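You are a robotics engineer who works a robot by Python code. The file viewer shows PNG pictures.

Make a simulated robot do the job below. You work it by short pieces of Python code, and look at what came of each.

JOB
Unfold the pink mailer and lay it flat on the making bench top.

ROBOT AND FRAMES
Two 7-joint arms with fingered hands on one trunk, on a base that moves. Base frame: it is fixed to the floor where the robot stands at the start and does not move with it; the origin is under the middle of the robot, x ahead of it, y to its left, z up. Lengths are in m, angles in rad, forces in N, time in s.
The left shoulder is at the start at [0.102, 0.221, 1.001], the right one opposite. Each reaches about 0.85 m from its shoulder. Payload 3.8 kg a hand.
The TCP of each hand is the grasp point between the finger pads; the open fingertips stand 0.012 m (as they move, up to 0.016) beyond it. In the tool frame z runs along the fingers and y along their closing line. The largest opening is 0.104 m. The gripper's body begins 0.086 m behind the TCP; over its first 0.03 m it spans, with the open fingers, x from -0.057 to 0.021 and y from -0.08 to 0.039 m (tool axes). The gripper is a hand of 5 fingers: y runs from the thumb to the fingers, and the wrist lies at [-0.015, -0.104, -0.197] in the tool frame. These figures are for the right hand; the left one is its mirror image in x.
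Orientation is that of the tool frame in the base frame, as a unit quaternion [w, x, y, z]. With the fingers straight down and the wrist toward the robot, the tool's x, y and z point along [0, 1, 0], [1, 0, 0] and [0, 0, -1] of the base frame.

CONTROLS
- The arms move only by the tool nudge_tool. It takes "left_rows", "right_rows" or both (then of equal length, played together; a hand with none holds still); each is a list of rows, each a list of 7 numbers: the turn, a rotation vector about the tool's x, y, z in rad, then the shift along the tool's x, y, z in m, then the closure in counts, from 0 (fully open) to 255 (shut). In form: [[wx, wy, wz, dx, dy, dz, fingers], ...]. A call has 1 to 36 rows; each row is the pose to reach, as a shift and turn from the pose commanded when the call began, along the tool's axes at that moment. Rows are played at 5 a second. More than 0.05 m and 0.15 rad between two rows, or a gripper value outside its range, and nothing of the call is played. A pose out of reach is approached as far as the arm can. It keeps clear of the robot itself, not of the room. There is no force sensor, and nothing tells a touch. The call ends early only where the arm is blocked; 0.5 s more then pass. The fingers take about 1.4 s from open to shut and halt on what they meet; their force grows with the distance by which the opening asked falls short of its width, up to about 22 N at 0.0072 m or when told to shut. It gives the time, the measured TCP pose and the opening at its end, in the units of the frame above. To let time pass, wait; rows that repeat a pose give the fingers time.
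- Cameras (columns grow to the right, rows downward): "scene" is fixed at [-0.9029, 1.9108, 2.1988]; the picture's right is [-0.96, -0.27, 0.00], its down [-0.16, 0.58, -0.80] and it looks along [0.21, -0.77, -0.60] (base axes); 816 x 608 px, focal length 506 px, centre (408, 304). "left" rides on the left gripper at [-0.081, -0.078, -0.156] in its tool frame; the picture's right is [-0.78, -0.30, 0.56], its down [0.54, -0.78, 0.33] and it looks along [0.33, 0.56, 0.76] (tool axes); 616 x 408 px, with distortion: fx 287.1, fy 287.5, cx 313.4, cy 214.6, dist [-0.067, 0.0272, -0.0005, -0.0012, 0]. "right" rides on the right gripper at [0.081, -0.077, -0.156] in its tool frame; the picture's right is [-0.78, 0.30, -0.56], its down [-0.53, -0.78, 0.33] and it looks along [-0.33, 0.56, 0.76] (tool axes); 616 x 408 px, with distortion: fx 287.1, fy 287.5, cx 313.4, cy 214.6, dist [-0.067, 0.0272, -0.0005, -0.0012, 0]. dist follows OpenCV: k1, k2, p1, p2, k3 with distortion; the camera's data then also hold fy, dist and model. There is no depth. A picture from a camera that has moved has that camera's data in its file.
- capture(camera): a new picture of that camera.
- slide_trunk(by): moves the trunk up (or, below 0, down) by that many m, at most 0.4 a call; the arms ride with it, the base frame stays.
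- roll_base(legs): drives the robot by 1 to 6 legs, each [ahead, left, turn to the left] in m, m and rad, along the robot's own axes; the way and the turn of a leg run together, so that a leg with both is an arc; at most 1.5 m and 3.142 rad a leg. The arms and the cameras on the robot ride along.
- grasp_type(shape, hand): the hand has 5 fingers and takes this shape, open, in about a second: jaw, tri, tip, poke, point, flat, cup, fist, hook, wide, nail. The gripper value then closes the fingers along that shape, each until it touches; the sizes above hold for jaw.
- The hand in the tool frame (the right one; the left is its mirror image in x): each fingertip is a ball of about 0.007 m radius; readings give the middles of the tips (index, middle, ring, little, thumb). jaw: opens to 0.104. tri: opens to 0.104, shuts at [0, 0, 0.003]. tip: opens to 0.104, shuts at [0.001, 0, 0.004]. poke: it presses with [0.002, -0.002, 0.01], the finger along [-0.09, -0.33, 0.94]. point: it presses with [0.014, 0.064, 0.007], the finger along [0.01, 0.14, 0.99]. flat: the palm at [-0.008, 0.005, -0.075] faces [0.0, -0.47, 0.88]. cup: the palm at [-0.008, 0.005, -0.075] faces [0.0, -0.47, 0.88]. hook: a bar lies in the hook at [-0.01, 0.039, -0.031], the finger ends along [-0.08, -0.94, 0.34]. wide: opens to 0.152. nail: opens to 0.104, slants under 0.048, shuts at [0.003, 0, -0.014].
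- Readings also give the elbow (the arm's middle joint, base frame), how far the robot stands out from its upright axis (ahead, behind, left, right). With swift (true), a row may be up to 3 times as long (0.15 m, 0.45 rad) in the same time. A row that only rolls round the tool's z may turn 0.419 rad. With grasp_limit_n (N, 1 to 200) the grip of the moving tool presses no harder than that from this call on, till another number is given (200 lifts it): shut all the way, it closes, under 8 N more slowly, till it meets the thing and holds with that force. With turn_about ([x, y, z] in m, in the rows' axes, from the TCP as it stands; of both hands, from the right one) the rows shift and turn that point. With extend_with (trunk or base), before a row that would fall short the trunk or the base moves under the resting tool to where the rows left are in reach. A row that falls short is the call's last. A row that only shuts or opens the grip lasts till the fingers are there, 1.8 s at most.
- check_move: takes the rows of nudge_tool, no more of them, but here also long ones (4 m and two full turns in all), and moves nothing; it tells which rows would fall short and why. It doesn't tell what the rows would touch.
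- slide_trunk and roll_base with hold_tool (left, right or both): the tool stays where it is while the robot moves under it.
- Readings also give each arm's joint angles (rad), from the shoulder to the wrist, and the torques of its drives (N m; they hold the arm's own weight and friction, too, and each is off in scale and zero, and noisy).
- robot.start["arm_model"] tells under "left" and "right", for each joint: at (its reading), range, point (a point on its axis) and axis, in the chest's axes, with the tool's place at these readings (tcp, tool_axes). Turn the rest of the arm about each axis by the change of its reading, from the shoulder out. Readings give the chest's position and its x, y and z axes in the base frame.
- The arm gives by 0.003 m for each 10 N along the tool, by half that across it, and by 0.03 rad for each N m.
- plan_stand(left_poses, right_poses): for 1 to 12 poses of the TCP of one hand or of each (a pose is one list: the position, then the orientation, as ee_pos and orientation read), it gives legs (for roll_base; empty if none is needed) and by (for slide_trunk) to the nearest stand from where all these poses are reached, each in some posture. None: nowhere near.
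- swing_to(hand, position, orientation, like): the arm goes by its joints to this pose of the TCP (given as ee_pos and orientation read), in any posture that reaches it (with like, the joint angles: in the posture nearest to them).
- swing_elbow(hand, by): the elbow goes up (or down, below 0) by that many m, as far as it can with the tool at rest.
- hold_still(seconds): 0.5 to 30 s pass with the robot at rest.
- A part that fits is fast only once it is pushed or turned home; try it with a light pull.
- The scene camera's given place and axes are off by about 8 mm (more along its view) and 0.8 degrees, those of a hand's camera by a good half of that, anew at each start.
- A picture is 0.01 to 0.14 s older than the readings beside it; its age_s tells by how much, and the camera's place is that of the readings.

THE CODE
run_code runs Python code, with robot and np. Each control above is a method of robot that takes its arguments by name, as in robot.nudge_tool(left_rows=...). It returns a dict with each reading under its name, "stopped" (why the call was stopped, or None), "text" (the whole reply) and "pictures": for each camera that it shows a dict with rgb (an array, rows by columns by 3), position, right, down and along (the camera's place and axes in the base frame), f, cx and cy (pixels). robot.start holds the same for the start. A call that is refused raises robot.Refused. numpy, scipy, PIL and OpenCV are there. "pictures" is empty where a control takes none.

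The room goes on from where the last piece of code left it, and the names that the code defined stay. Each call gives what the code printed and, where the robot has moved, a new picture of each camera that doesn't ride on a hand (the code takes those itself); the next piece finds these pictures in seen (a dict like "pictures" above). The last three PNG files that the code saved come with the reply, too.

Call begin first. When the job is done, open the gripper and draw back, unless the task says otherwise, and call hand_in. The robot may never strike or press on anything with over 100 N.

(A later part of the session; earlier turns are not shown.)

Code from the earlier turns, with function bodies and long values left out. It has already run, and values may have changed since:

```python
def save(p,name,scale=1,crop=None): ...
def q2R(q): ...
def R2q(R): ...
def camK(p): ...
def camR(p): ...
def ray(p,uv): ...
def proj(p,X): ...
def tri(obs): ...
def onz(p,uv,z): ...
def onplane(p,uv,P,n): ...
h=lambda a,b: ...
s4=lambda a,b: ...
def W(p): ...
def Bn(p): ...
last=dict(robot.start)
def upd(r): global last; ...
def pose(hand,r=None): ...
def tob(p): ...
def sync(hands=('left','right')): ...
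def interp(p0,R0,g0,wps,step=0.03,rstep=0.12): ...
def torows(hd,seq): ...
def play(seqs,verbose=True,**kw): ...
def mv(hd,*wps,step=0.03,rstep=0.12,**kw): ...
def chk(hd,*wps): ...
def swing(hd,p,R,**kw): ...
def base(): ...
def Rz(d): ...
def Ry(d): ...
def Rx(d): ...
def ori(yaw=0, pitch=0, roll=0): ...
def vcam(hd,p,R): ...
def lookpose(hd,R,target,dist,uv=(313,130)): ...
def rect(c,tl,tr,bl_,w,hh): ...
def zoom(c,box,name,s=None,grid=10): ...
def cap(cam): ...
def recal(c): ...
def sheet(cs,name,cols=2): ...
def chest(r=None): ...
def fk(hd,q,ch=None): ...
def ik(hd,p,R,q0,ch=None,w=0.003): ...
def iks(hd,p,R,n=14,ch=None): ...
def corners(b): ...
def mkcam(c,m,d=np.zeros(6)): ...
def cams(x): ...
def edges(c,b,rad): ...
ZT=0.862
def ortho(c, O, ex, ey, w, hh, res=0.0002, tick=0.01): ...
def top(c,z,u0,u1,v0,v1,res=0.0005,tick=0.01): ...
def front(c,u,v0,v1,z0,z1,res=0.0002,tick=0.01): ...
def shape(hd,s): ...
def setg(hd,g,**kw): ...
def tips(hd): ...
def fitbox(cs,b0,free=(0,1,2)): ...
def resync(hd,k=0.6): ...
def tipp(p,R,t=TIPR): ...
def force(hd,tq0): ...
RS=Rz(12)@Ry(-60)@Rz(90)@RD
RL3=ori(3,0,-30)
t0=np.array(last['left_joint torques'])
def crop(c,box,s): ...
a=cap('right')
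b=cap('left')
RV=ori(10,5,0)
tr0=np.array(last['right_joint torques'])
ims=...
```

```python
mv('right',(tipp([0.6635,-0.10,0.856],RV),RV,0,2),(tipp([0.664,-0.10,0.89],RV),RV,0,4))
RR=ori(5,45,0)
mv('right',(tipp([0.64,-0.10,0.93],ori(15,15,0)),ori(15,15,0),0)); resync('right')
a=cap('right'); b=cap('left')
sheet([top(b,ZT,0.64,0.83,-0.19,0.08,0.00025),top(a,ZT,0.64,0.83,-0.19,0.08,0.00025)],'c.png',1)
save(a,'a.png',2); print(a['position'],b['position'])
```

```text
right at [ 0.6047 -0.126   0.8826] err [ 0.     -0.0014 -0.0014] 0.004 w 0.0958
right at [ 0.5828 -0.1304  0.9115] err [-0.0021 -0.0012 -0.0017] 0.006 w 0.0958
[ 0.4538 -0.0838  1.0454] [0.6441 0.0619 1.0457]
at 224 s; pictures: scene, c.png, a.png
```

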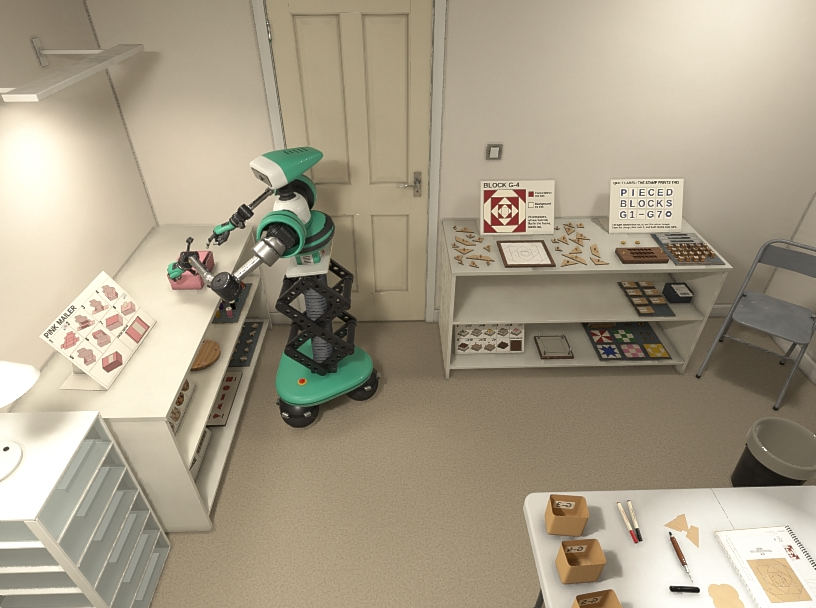

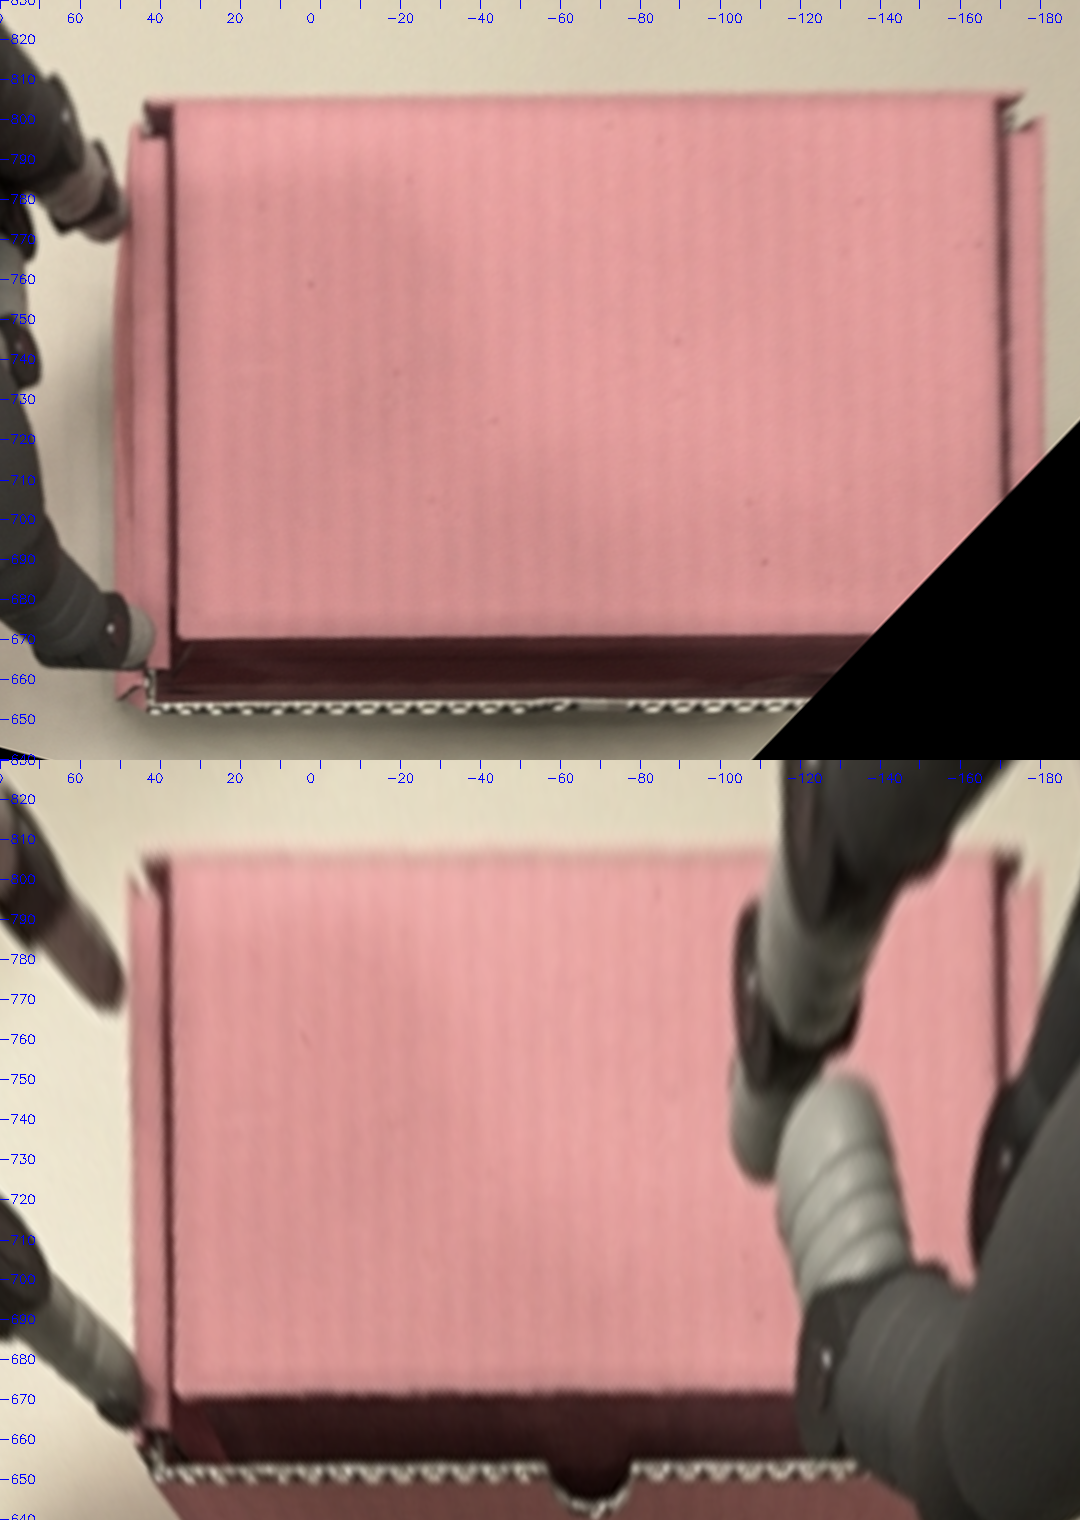

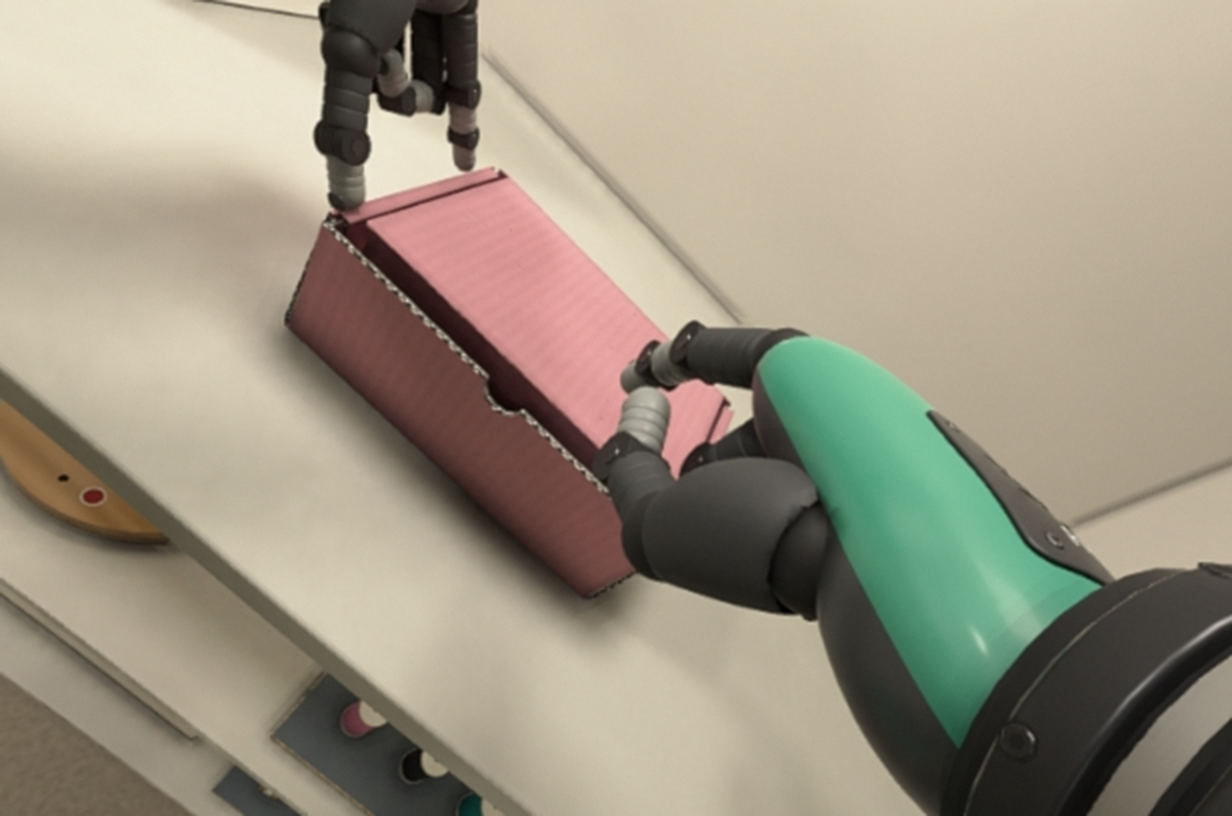

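```python
mv('left',([0.722,0.0555,0.886],RL3,15),step=0.01); resync('left',0.4)
RL3=ori(0,0,-28)
mv('left',([0.723,0.0465,0.884],RL3,15)); resync('left',0.4); t0=np.array(last['left_joint torques']); print(tips('left')[[0,4]])
mv('left',([0.723,0.0465,0.864],RL3,15),step=0.004); print(tips('left')[[0,4]],force('left',t0))
RR=ori(3,45,0)
mv('right',(tipp([0.640,-0.067,0.882],RR),RR,0)); resync('right')
mv('right',(tipp([0.650,-0.067,0.870],RR),RR,0,2)); resync('right',0.4); tr0=np.array(last['right_joint torques'])
ims=[]
for u,z in ((0.660,0.859),(0.666,0.853),(0.672,0.847),(0.678,0.842)):
    mv('right',(tipp([u,-0.067,z],RR),RR,0,3),verbose=False)
    F=force('right',tr0); print(u,z,tips('right')[0],last['right_fingertips'][0],F,force('left',t0))
    ims+= [cap('left'),cap('right')]
    if np.linalg.norm(F)>12: break
sheet([crop(c,(340,205,616,385),2.5) for c in ims[0::2]],'a.png'); save(ims[-1],'b.png',2)
```

```text
left at [0.7236 0.0561 0.886 ] err [0.0016 0.0006 0.    ] 0.004 w 0.0944
left at [0.7214 0.0458 0.8831] err [-0.0016 -0.0007 -0.0009] 0.005 w 0.0955
[[0.776  0.0439 0.8797]
 [0.6652 0.0448 0.8807]]
left at [0.7225 0.0473 0.872 ] err [-0.0005  0.0008  0.008 ] 0.012 w 0.0957
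[[0.7782 0.0448 0.8703]
 [0.6652 0.0453 0.8712]] [-0.8  2.3 11.2]
right at [ 0.5972 -0.0829  0.8367] err [ 0.0006  0.0003 -0.0004] 0.002 w 0.0958
right at [ 0.6057 -0.0825  0.8264] err [-0.0009  0.0008  0.0013] 0.004 w 0.0958
0.66 0.859 [ 0.6609 -0.0669  0.8576] [0.0127, 0.062, -0.0002] [-2.8 -2.4  1.6] [-3.7  2.9 12.5]
0.666 0.853 [ 0.6661 -0.0664  0.8543] [0.014, 0.0623, 0.0] [-5.6 -2.8  4.3] [-1.7  2.6 11.8]
0.672 0.847 [ 0.6728 -0.0686  0.853 ] [0.0133, 0.064, -0.0009] [-7.7 -3.9  7.9] [-0.2  2.6 10.5]
0.678 0.842 [ 0.6777 -0.0677  0.853 ] [0.0141, 0.0663, -0.0014] [-10.3  -6.2  13.8] [-0.3  3.9  9.3]
at 237 s; pictures: scene, a.png, b.png
```

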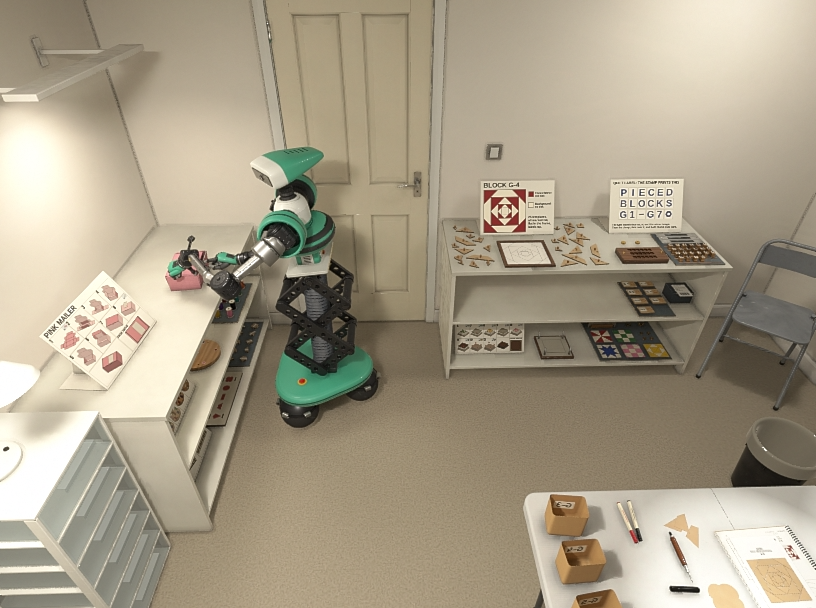

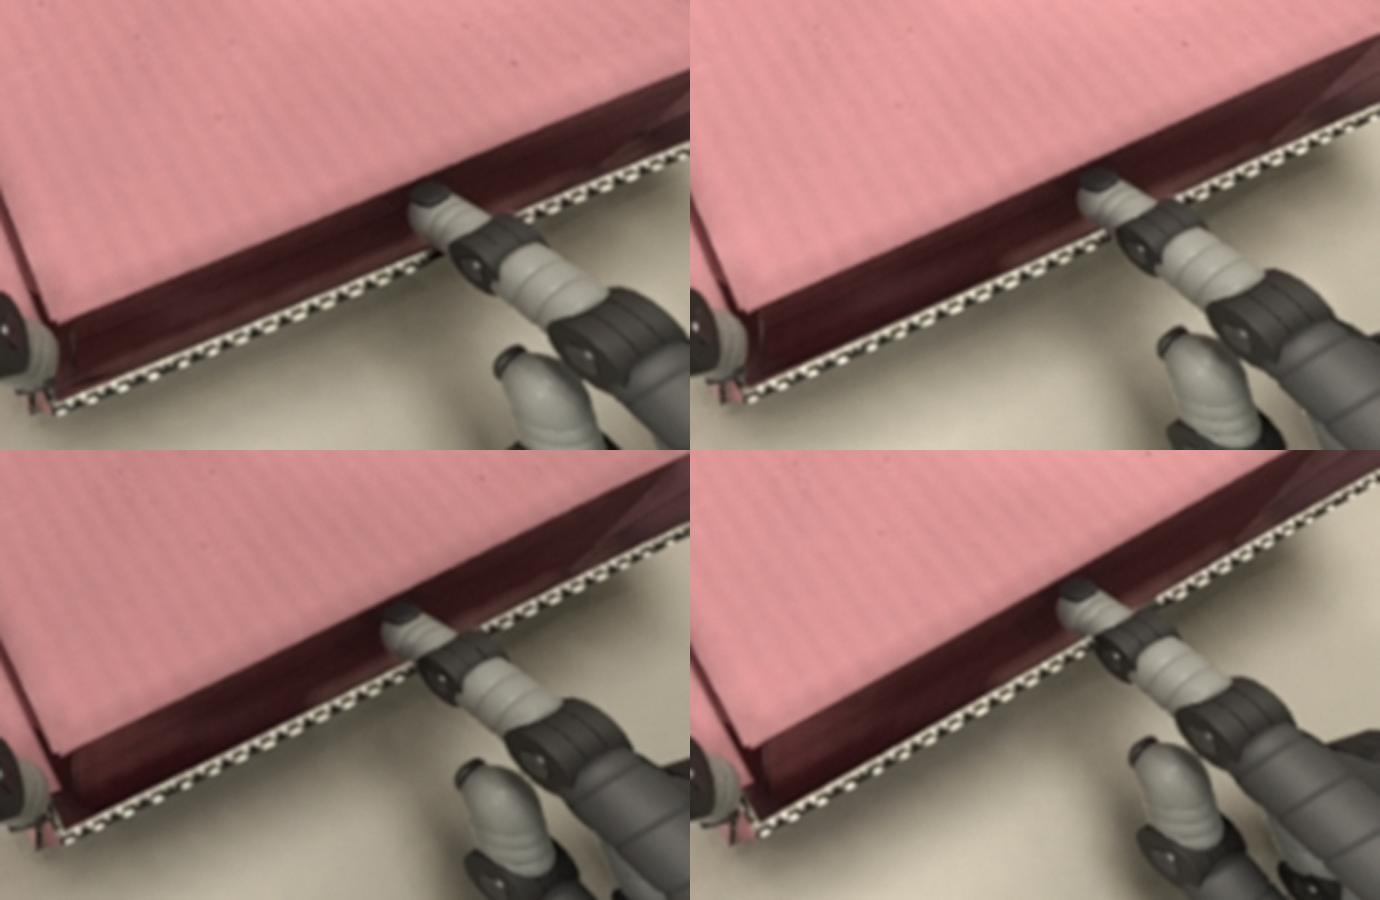

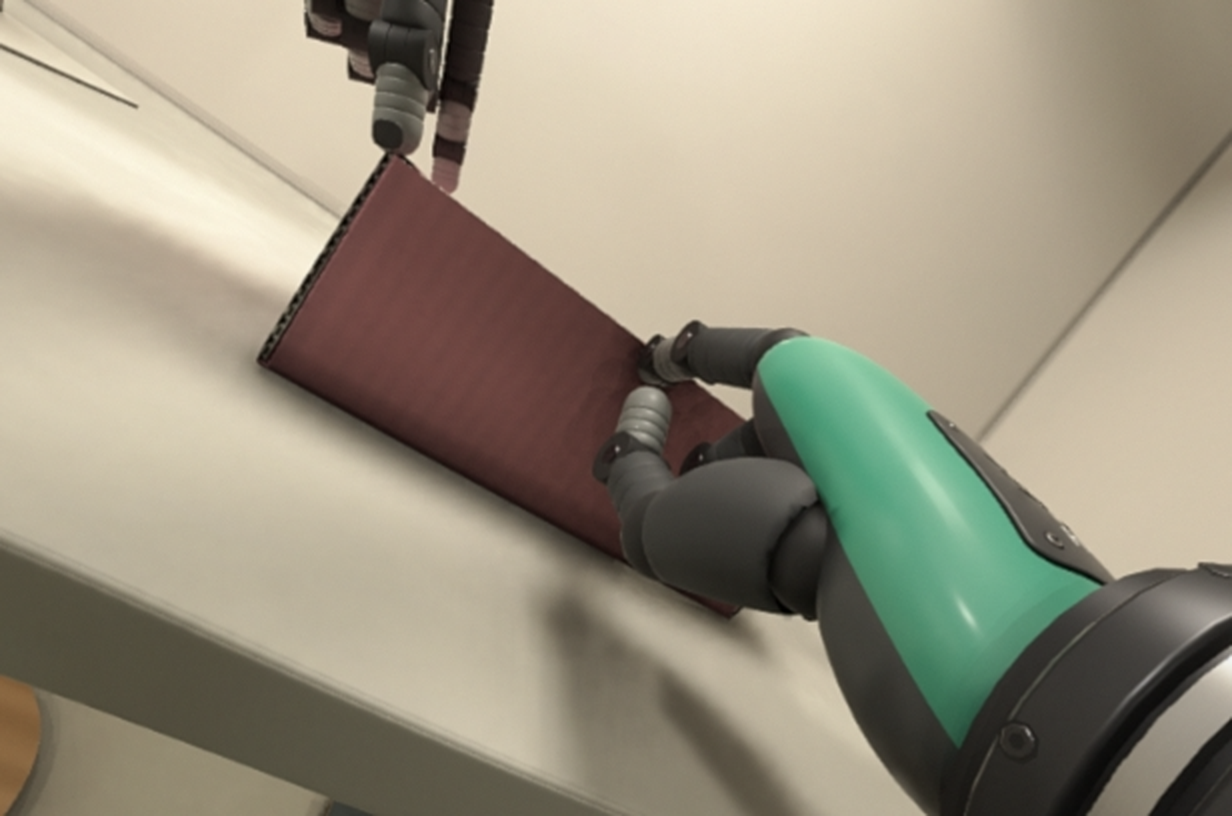

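```python
ims=[]
for u,z in ((0.679,0.853),(0.681,0.859),(0.683,0.866),(0.685,0.873)):
    mv('right',(tipp([u,-0.067,z],RR),RR,0,3),verbose=False)
    F=force('right',tr0); print(u,z,tips('right')[0],last['right_fingertips'][0],F,force('left',t0))
    ims+= [cap('left'),cap('right')]
sheet([crop(c,(320,185,616,385),2.2) for c in ims[0::2]],'a.png'); sheet(ims[1::2],'b.png')
```

```text
0.679 0.853 [ 0.6771 -0.0682  0.8527] [0.013, 0.0582, 0.0011] [-3.6 -3.8  5.9] [-0.8  4.3  9.4]
0.681 0.859 [ 0.6822 -0.0668  0.8542] [0.0137, 0.0614, 0.0009] [-6.4 -4.5  0.9] [-1.4  4.2 10.1]
0.683 0.866 [ 0.6863 -0.065   0.8659] [0.0146, 0.0628, 0.0005] [-3.9 -1.7  1.3] [0.  2.  8.5]
0.685 0.873 [ 0.6871 -0.0651  0.8715] [0.0146, 0.0628, 0.0005] [-2.9 -1.   0.1] [-0.5  2.7  9.5]
at 242 s; pictures: scene, a.png, b.png
```

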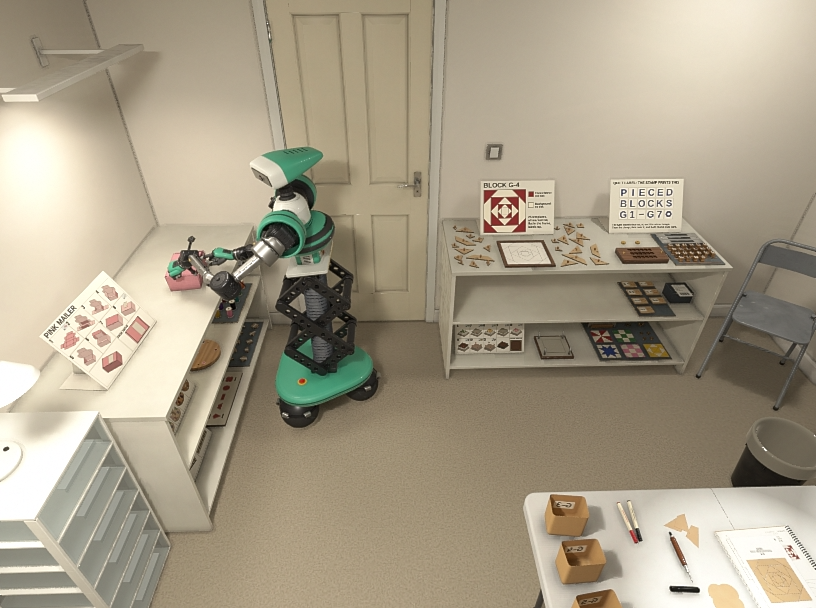

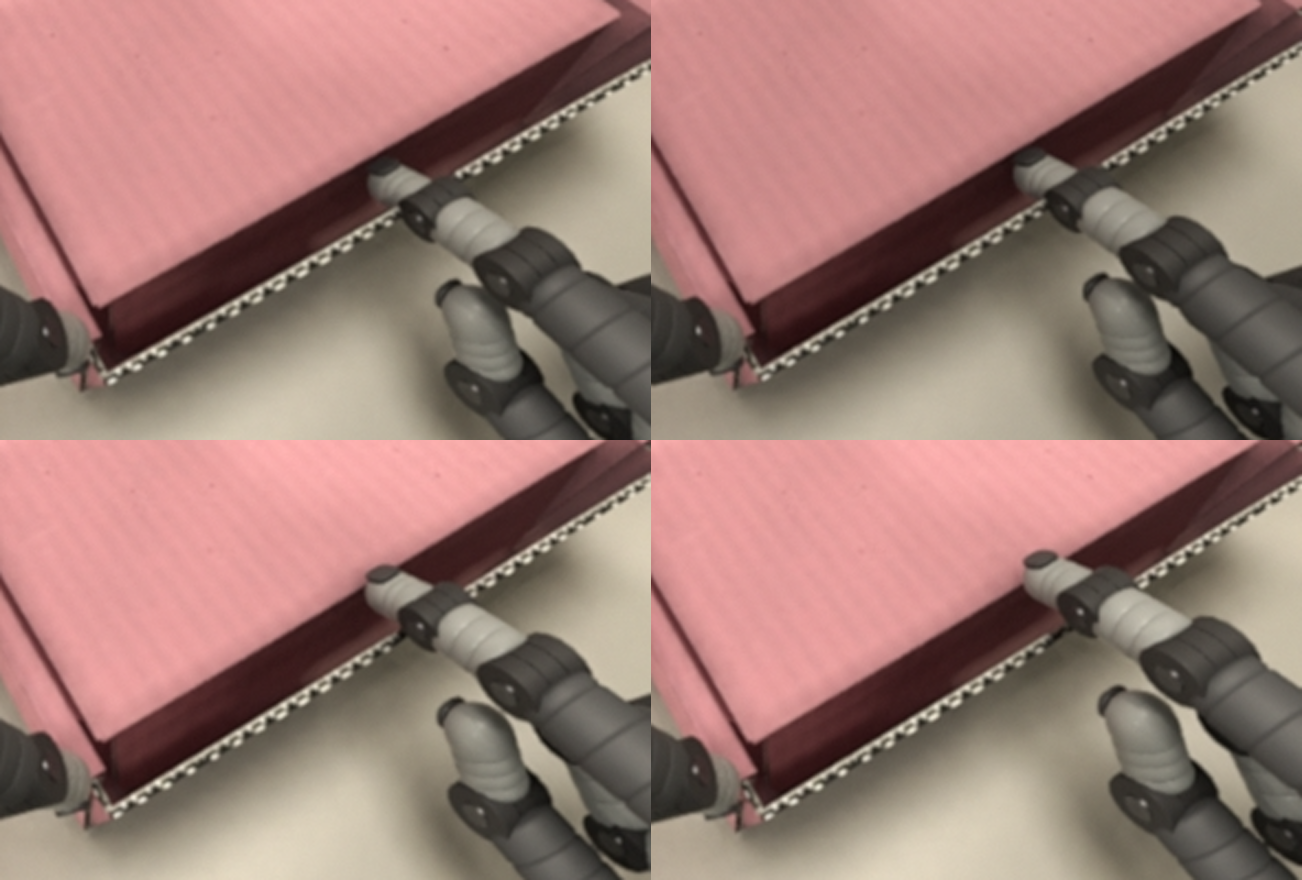

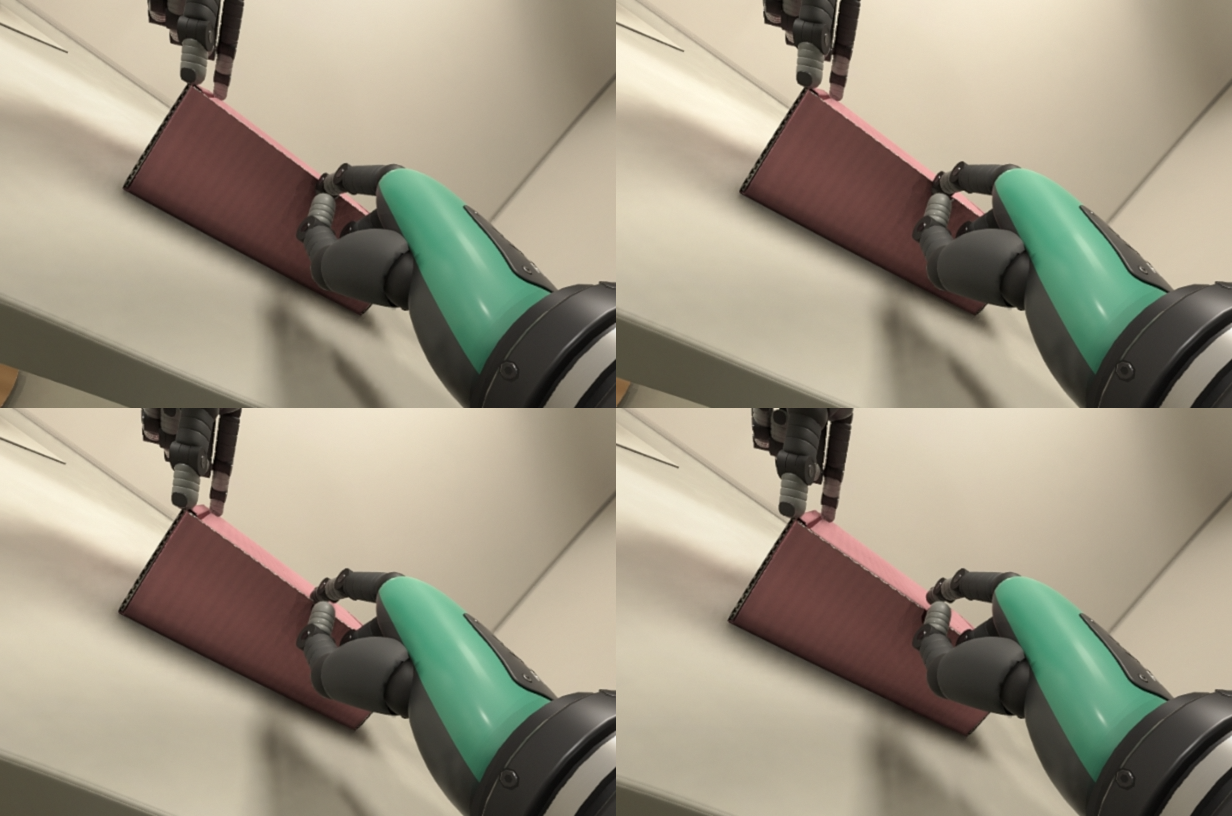

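```python
mv('right',(tipp([0.675,-0.07,0.895],RR),RR,0),(tipp([0.64,-0.13,0.93],ori(15,15,0)),ori(15,15,0),0)); resync('right')
a=cap('right'); b=cap('left')
sheet([top(b,ZT,0.64,0.84,-0.19,0.08,0.00025),top(a,ZT,0.64,0.84,-0.19,0.08,0.00025)],'c.png',1)
save(a,'a.png',2); print(a['position'],b['position'])
```

```text
right at [ 0.5858 -0.1571  0.9149] err [0.0009 0.0022 0.0017] 0.002 w 0.0
[ 0.4542 -0.111   1.0466] [0.6417 0.0498 1.0436]
at 244 s; pictures: scene, c.png, a.png
```

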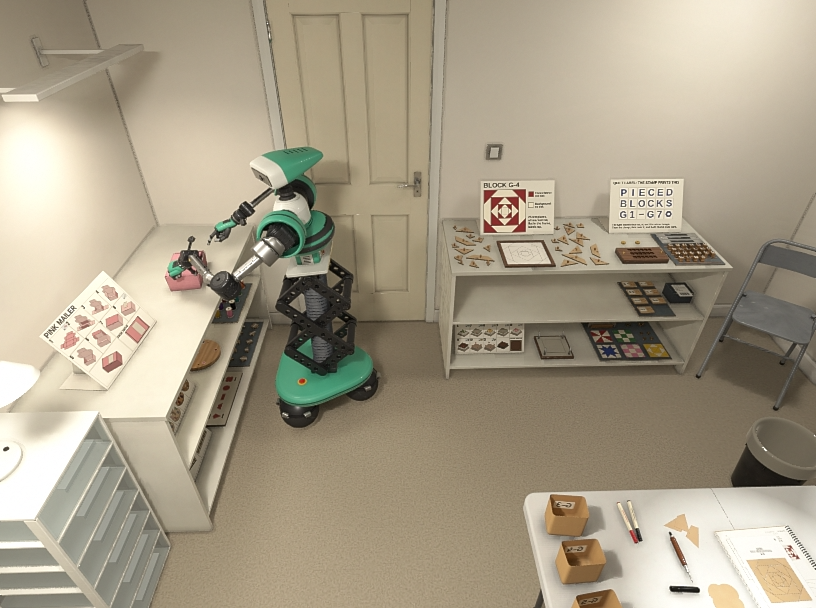

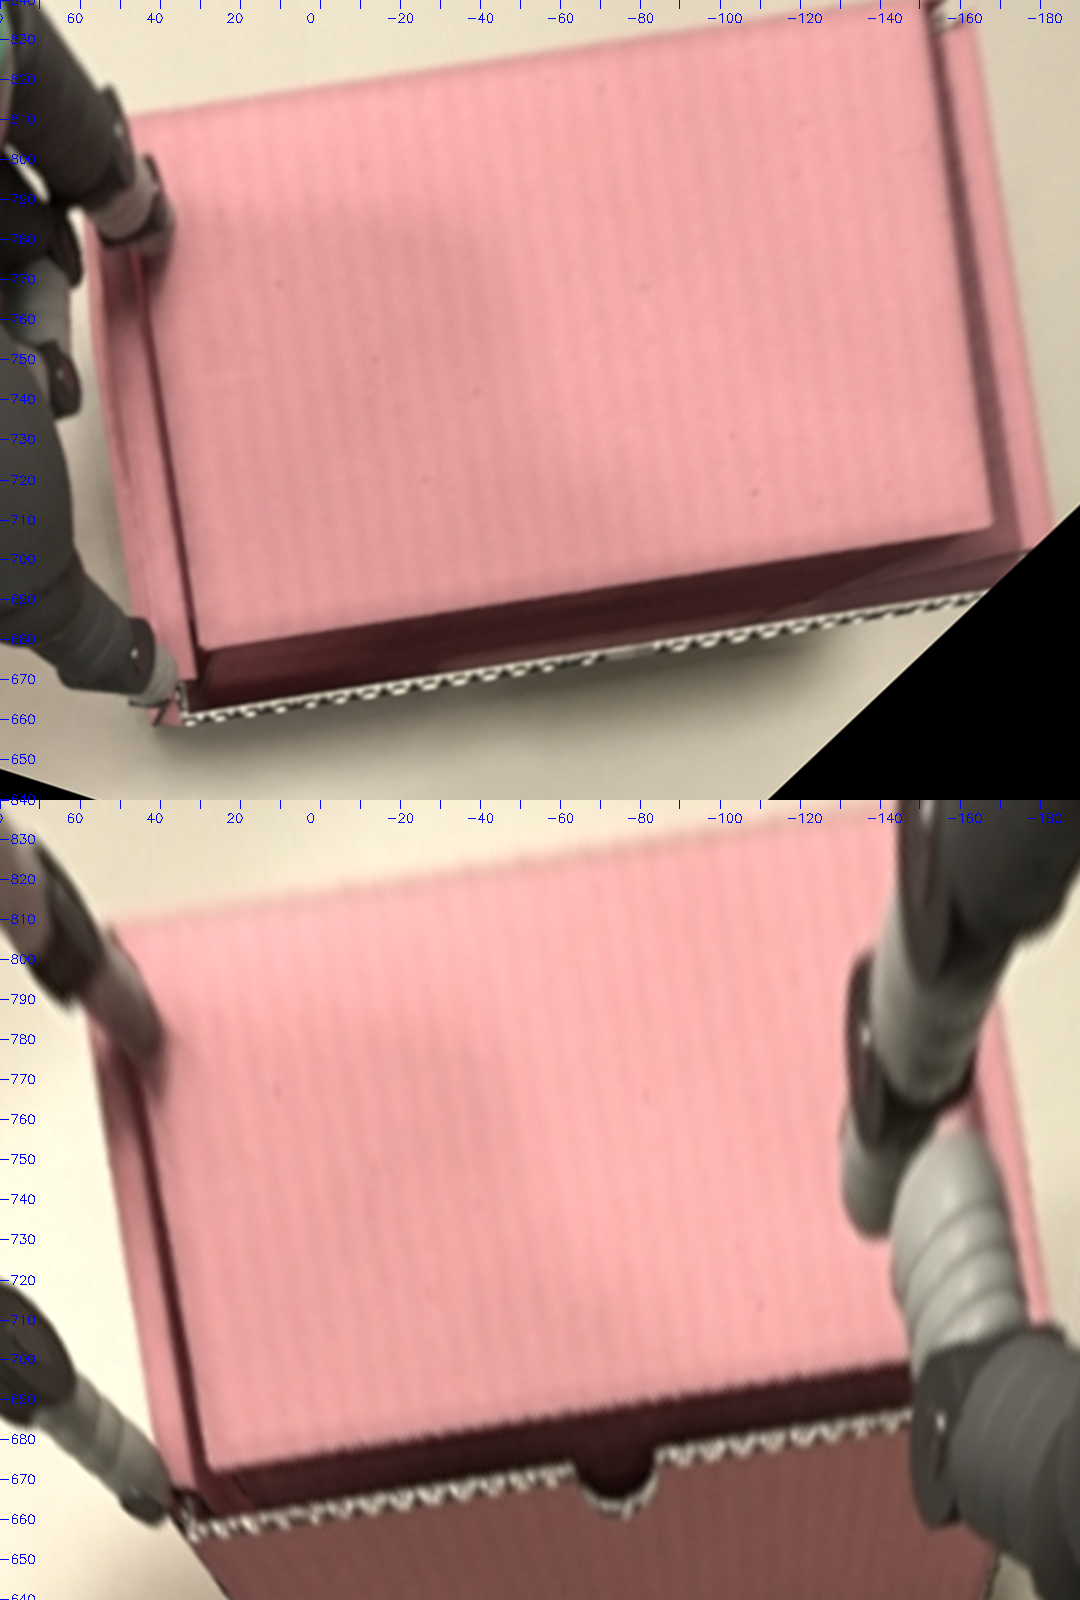

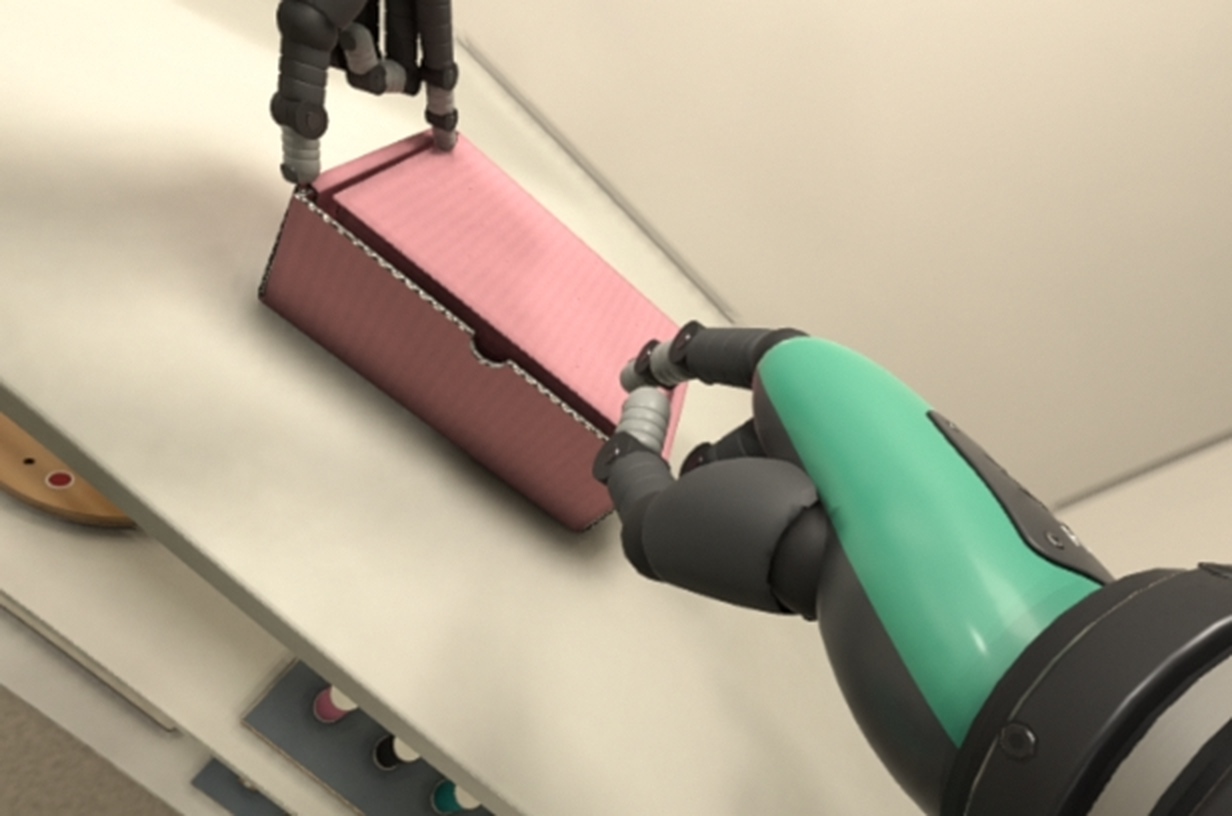

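```python
mv('left',([0.72,0.05,0.92],RL3,15),step=0.01); resync('left')
shape('left','poke'); TIPL=np.array(last['left_fingertips'][0]); print(last['left_fingertips'])
TIPL=np.array([-0.003,0.003,0.0035])
RP=ori(-15,25,-12)
mv('left',(tipp([0.665,0.015,0.90],RP,TIPL),RP,0)); resync('left')
a=cap('right'); b=cap('left')
sheet([top(b,0.860,0.64,0.84,-0.19,0.08,0.00025),top(a,0.860,0.64,0.84,-0.19,0.08,0.00025)],'c.png',1)
save(b,'a.png',2); print(tips('left')[0],last['left_joint angles'],Bn(last['left_elbow']))
```

```text
left at [0.7184 0.0498 0.9198] err [-0.0016 -0.0002 -0.0002] 0.003 w 0.0947
[[-0.0015, 0.0048, 0.0046], [0.0093, -0.0044, -0.0437], [0.0254, -0.0085, -0.05], [0.039, -0.0086, -0.0556], [-0.0121, 0.0002, -0.0368]]
left at [0.6624 0.0193 0.9003] err [ 0.0003 -0.0002 -0.001 ] 0.005 w 0.0
[0.6623 0.0167 0.8981] [0.99, 0.7, -1.288, 2.021, 0.105, -0.916, 1.309] [0.3738 0.4177 1.0251]
at 248 s; pictures: scene, c.png, a.png
```

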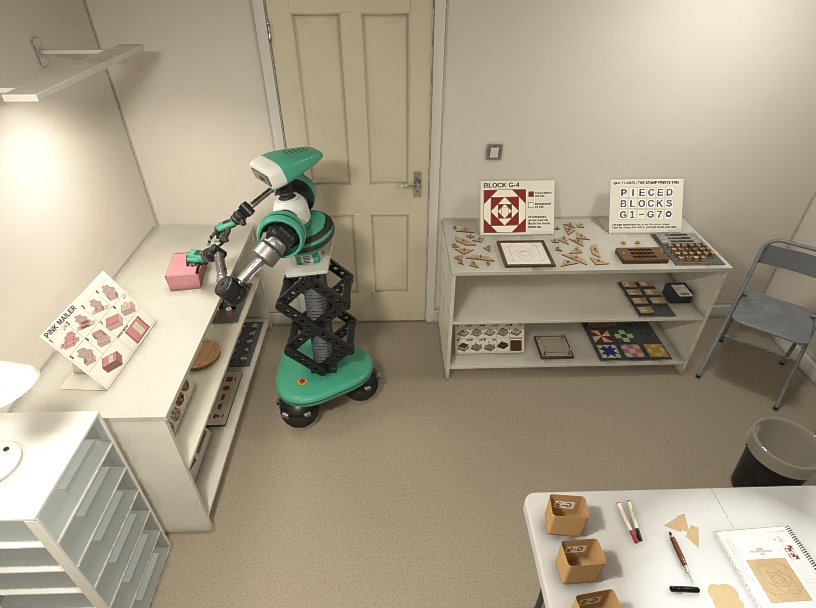

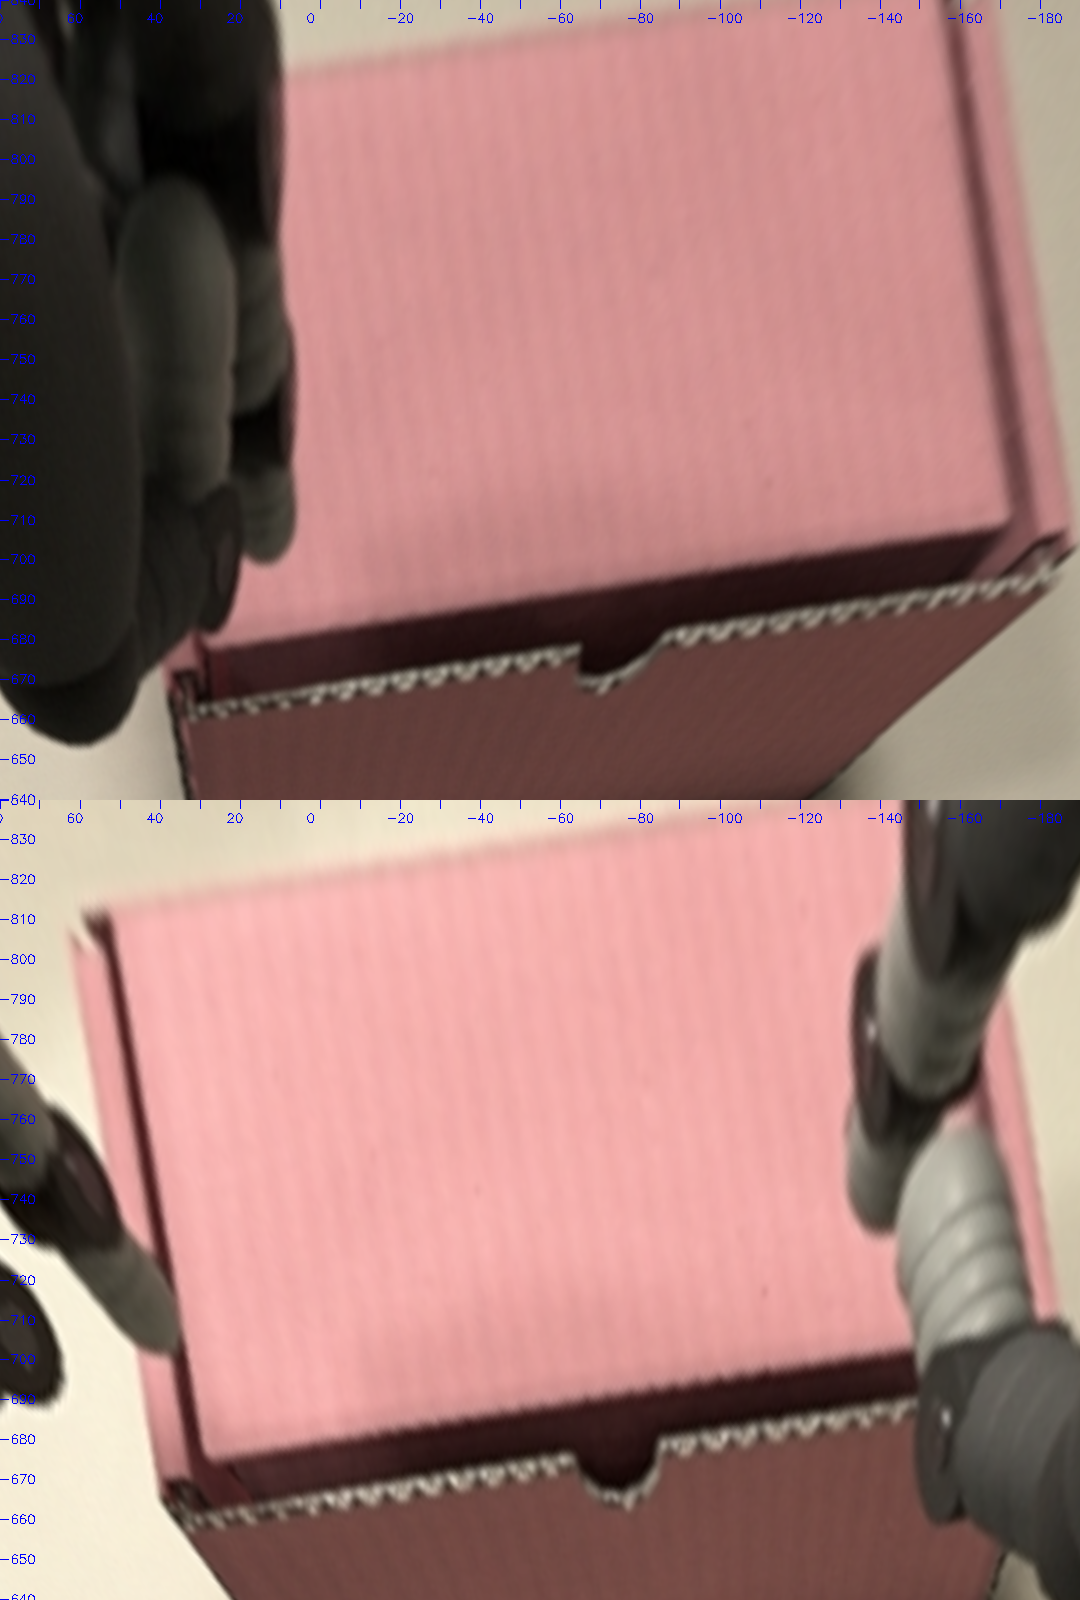

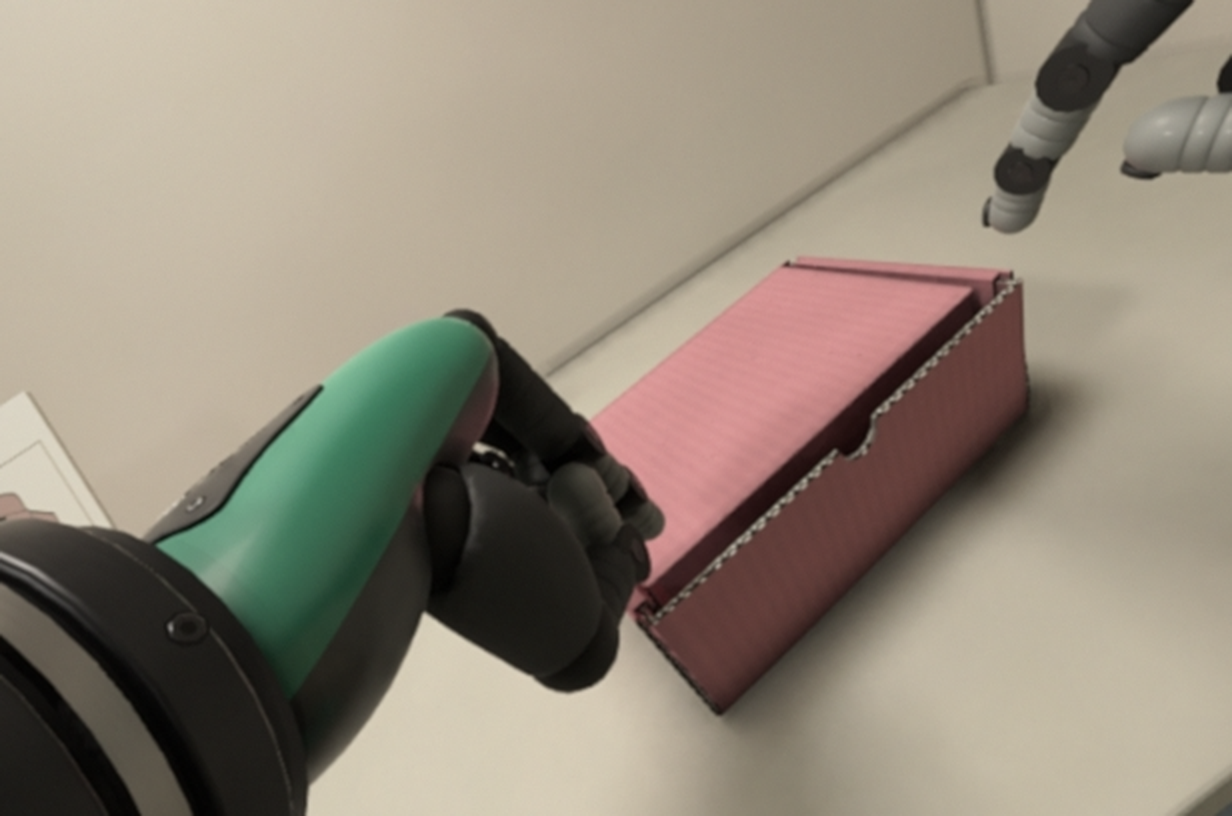

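```python
mv('left',(tipp([0.6655,0.018,0.876],RP,TIPL),RP,0)); resync('left',0.4); t0=np.array(last['left_joint torques'])
mv('left',(tipp([0.6655,0.018,0.864],RP,TIPL),RP,0),step=0.004); print(tips('left')[0],force('left',t0))
mv('right',(tipp([0.697,-0.14,0.89],RV),RV,0)); resync('right',0.5)
mv('right',(tipp([0.697,-0.14,0.872],RV),RV,0,2)); resync('right',0.3); tr0=np.array(last['right_joint torques'])
for u,v,z in ((0.697,-0.14,0.858),(0.688,-0.14,0.855),(0.680,-0.141,0.855),(0.672,-0.142,0.855)):
    mv('right',(tipp([u,v,z],RV),RV,0,3),verbose=False)
    print(u,z,tips('right')[0],force('right',tr0),force('left',t0))
mv('right',(tipp([0.674,-0.142,0.857],RV),RV,0,2),(tipp([0.674,-0.142,0.89],RV),RV,0,4),(tipp([0.64,-0.15,0.93],ori(15,15,0)),ori(15,15,0),0)); resync('right')
a=cap('right'); b=cap('left')
sheet([top(b,0.860,0.64,0.84,-0.20,0.07,0.00025),top(a,0.860,0.64,0.84,-0.20,0.07,0.00025)],'c.png',1)
save(b,'a.png',2)
```

```text
left at [0.6635 0.0229 0.8772] err [ 0.0008  0.0003 -0.0001] 0.003 w 0.0
left at [0.6633 0.0231 0.8685] err [0.0007 0.0006 0.0032] 0.003 w 0.0
[0.6632 0.0205 0.8663] [0.4 0.5 4.7]
right at [ 0.6365 -0.165   0.8833] err [-0.0012 -0.0003 -0.0007] 0.004 w 0.0
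right at [ 0.6388 -0.1646  0.8648] err [ 0.0012  0.0001 -0.0012] 0.003 w 0.0
0.697 0.858 [ 0.6982 -0.1402  0.8633] [-2.  -0.8  8. ] [-0.7  1.6  1.9]
0.688 0.855 [ 0.694  -0.1401  0.863 ] [2.7 0.1 7.8] [ 0.6 -0.1  0.3]
0.68 0.855 [ 0.6724 -0.1434  0.8505] [-2.  -1.1  1.9] [-0.2  0.2  0.6]
0.672 0.855 [ 0.6739 -0.1436  0.8539] [-0.7 -0.9  0.8] [-1.   1.5  1.1]
right at [ 0.5863 -0.1775  0.9133] err [0.0013 0.0018 0.0001] 0.005 w 0.0959
at 259 s; pictures: scene, c.png, a.png
```

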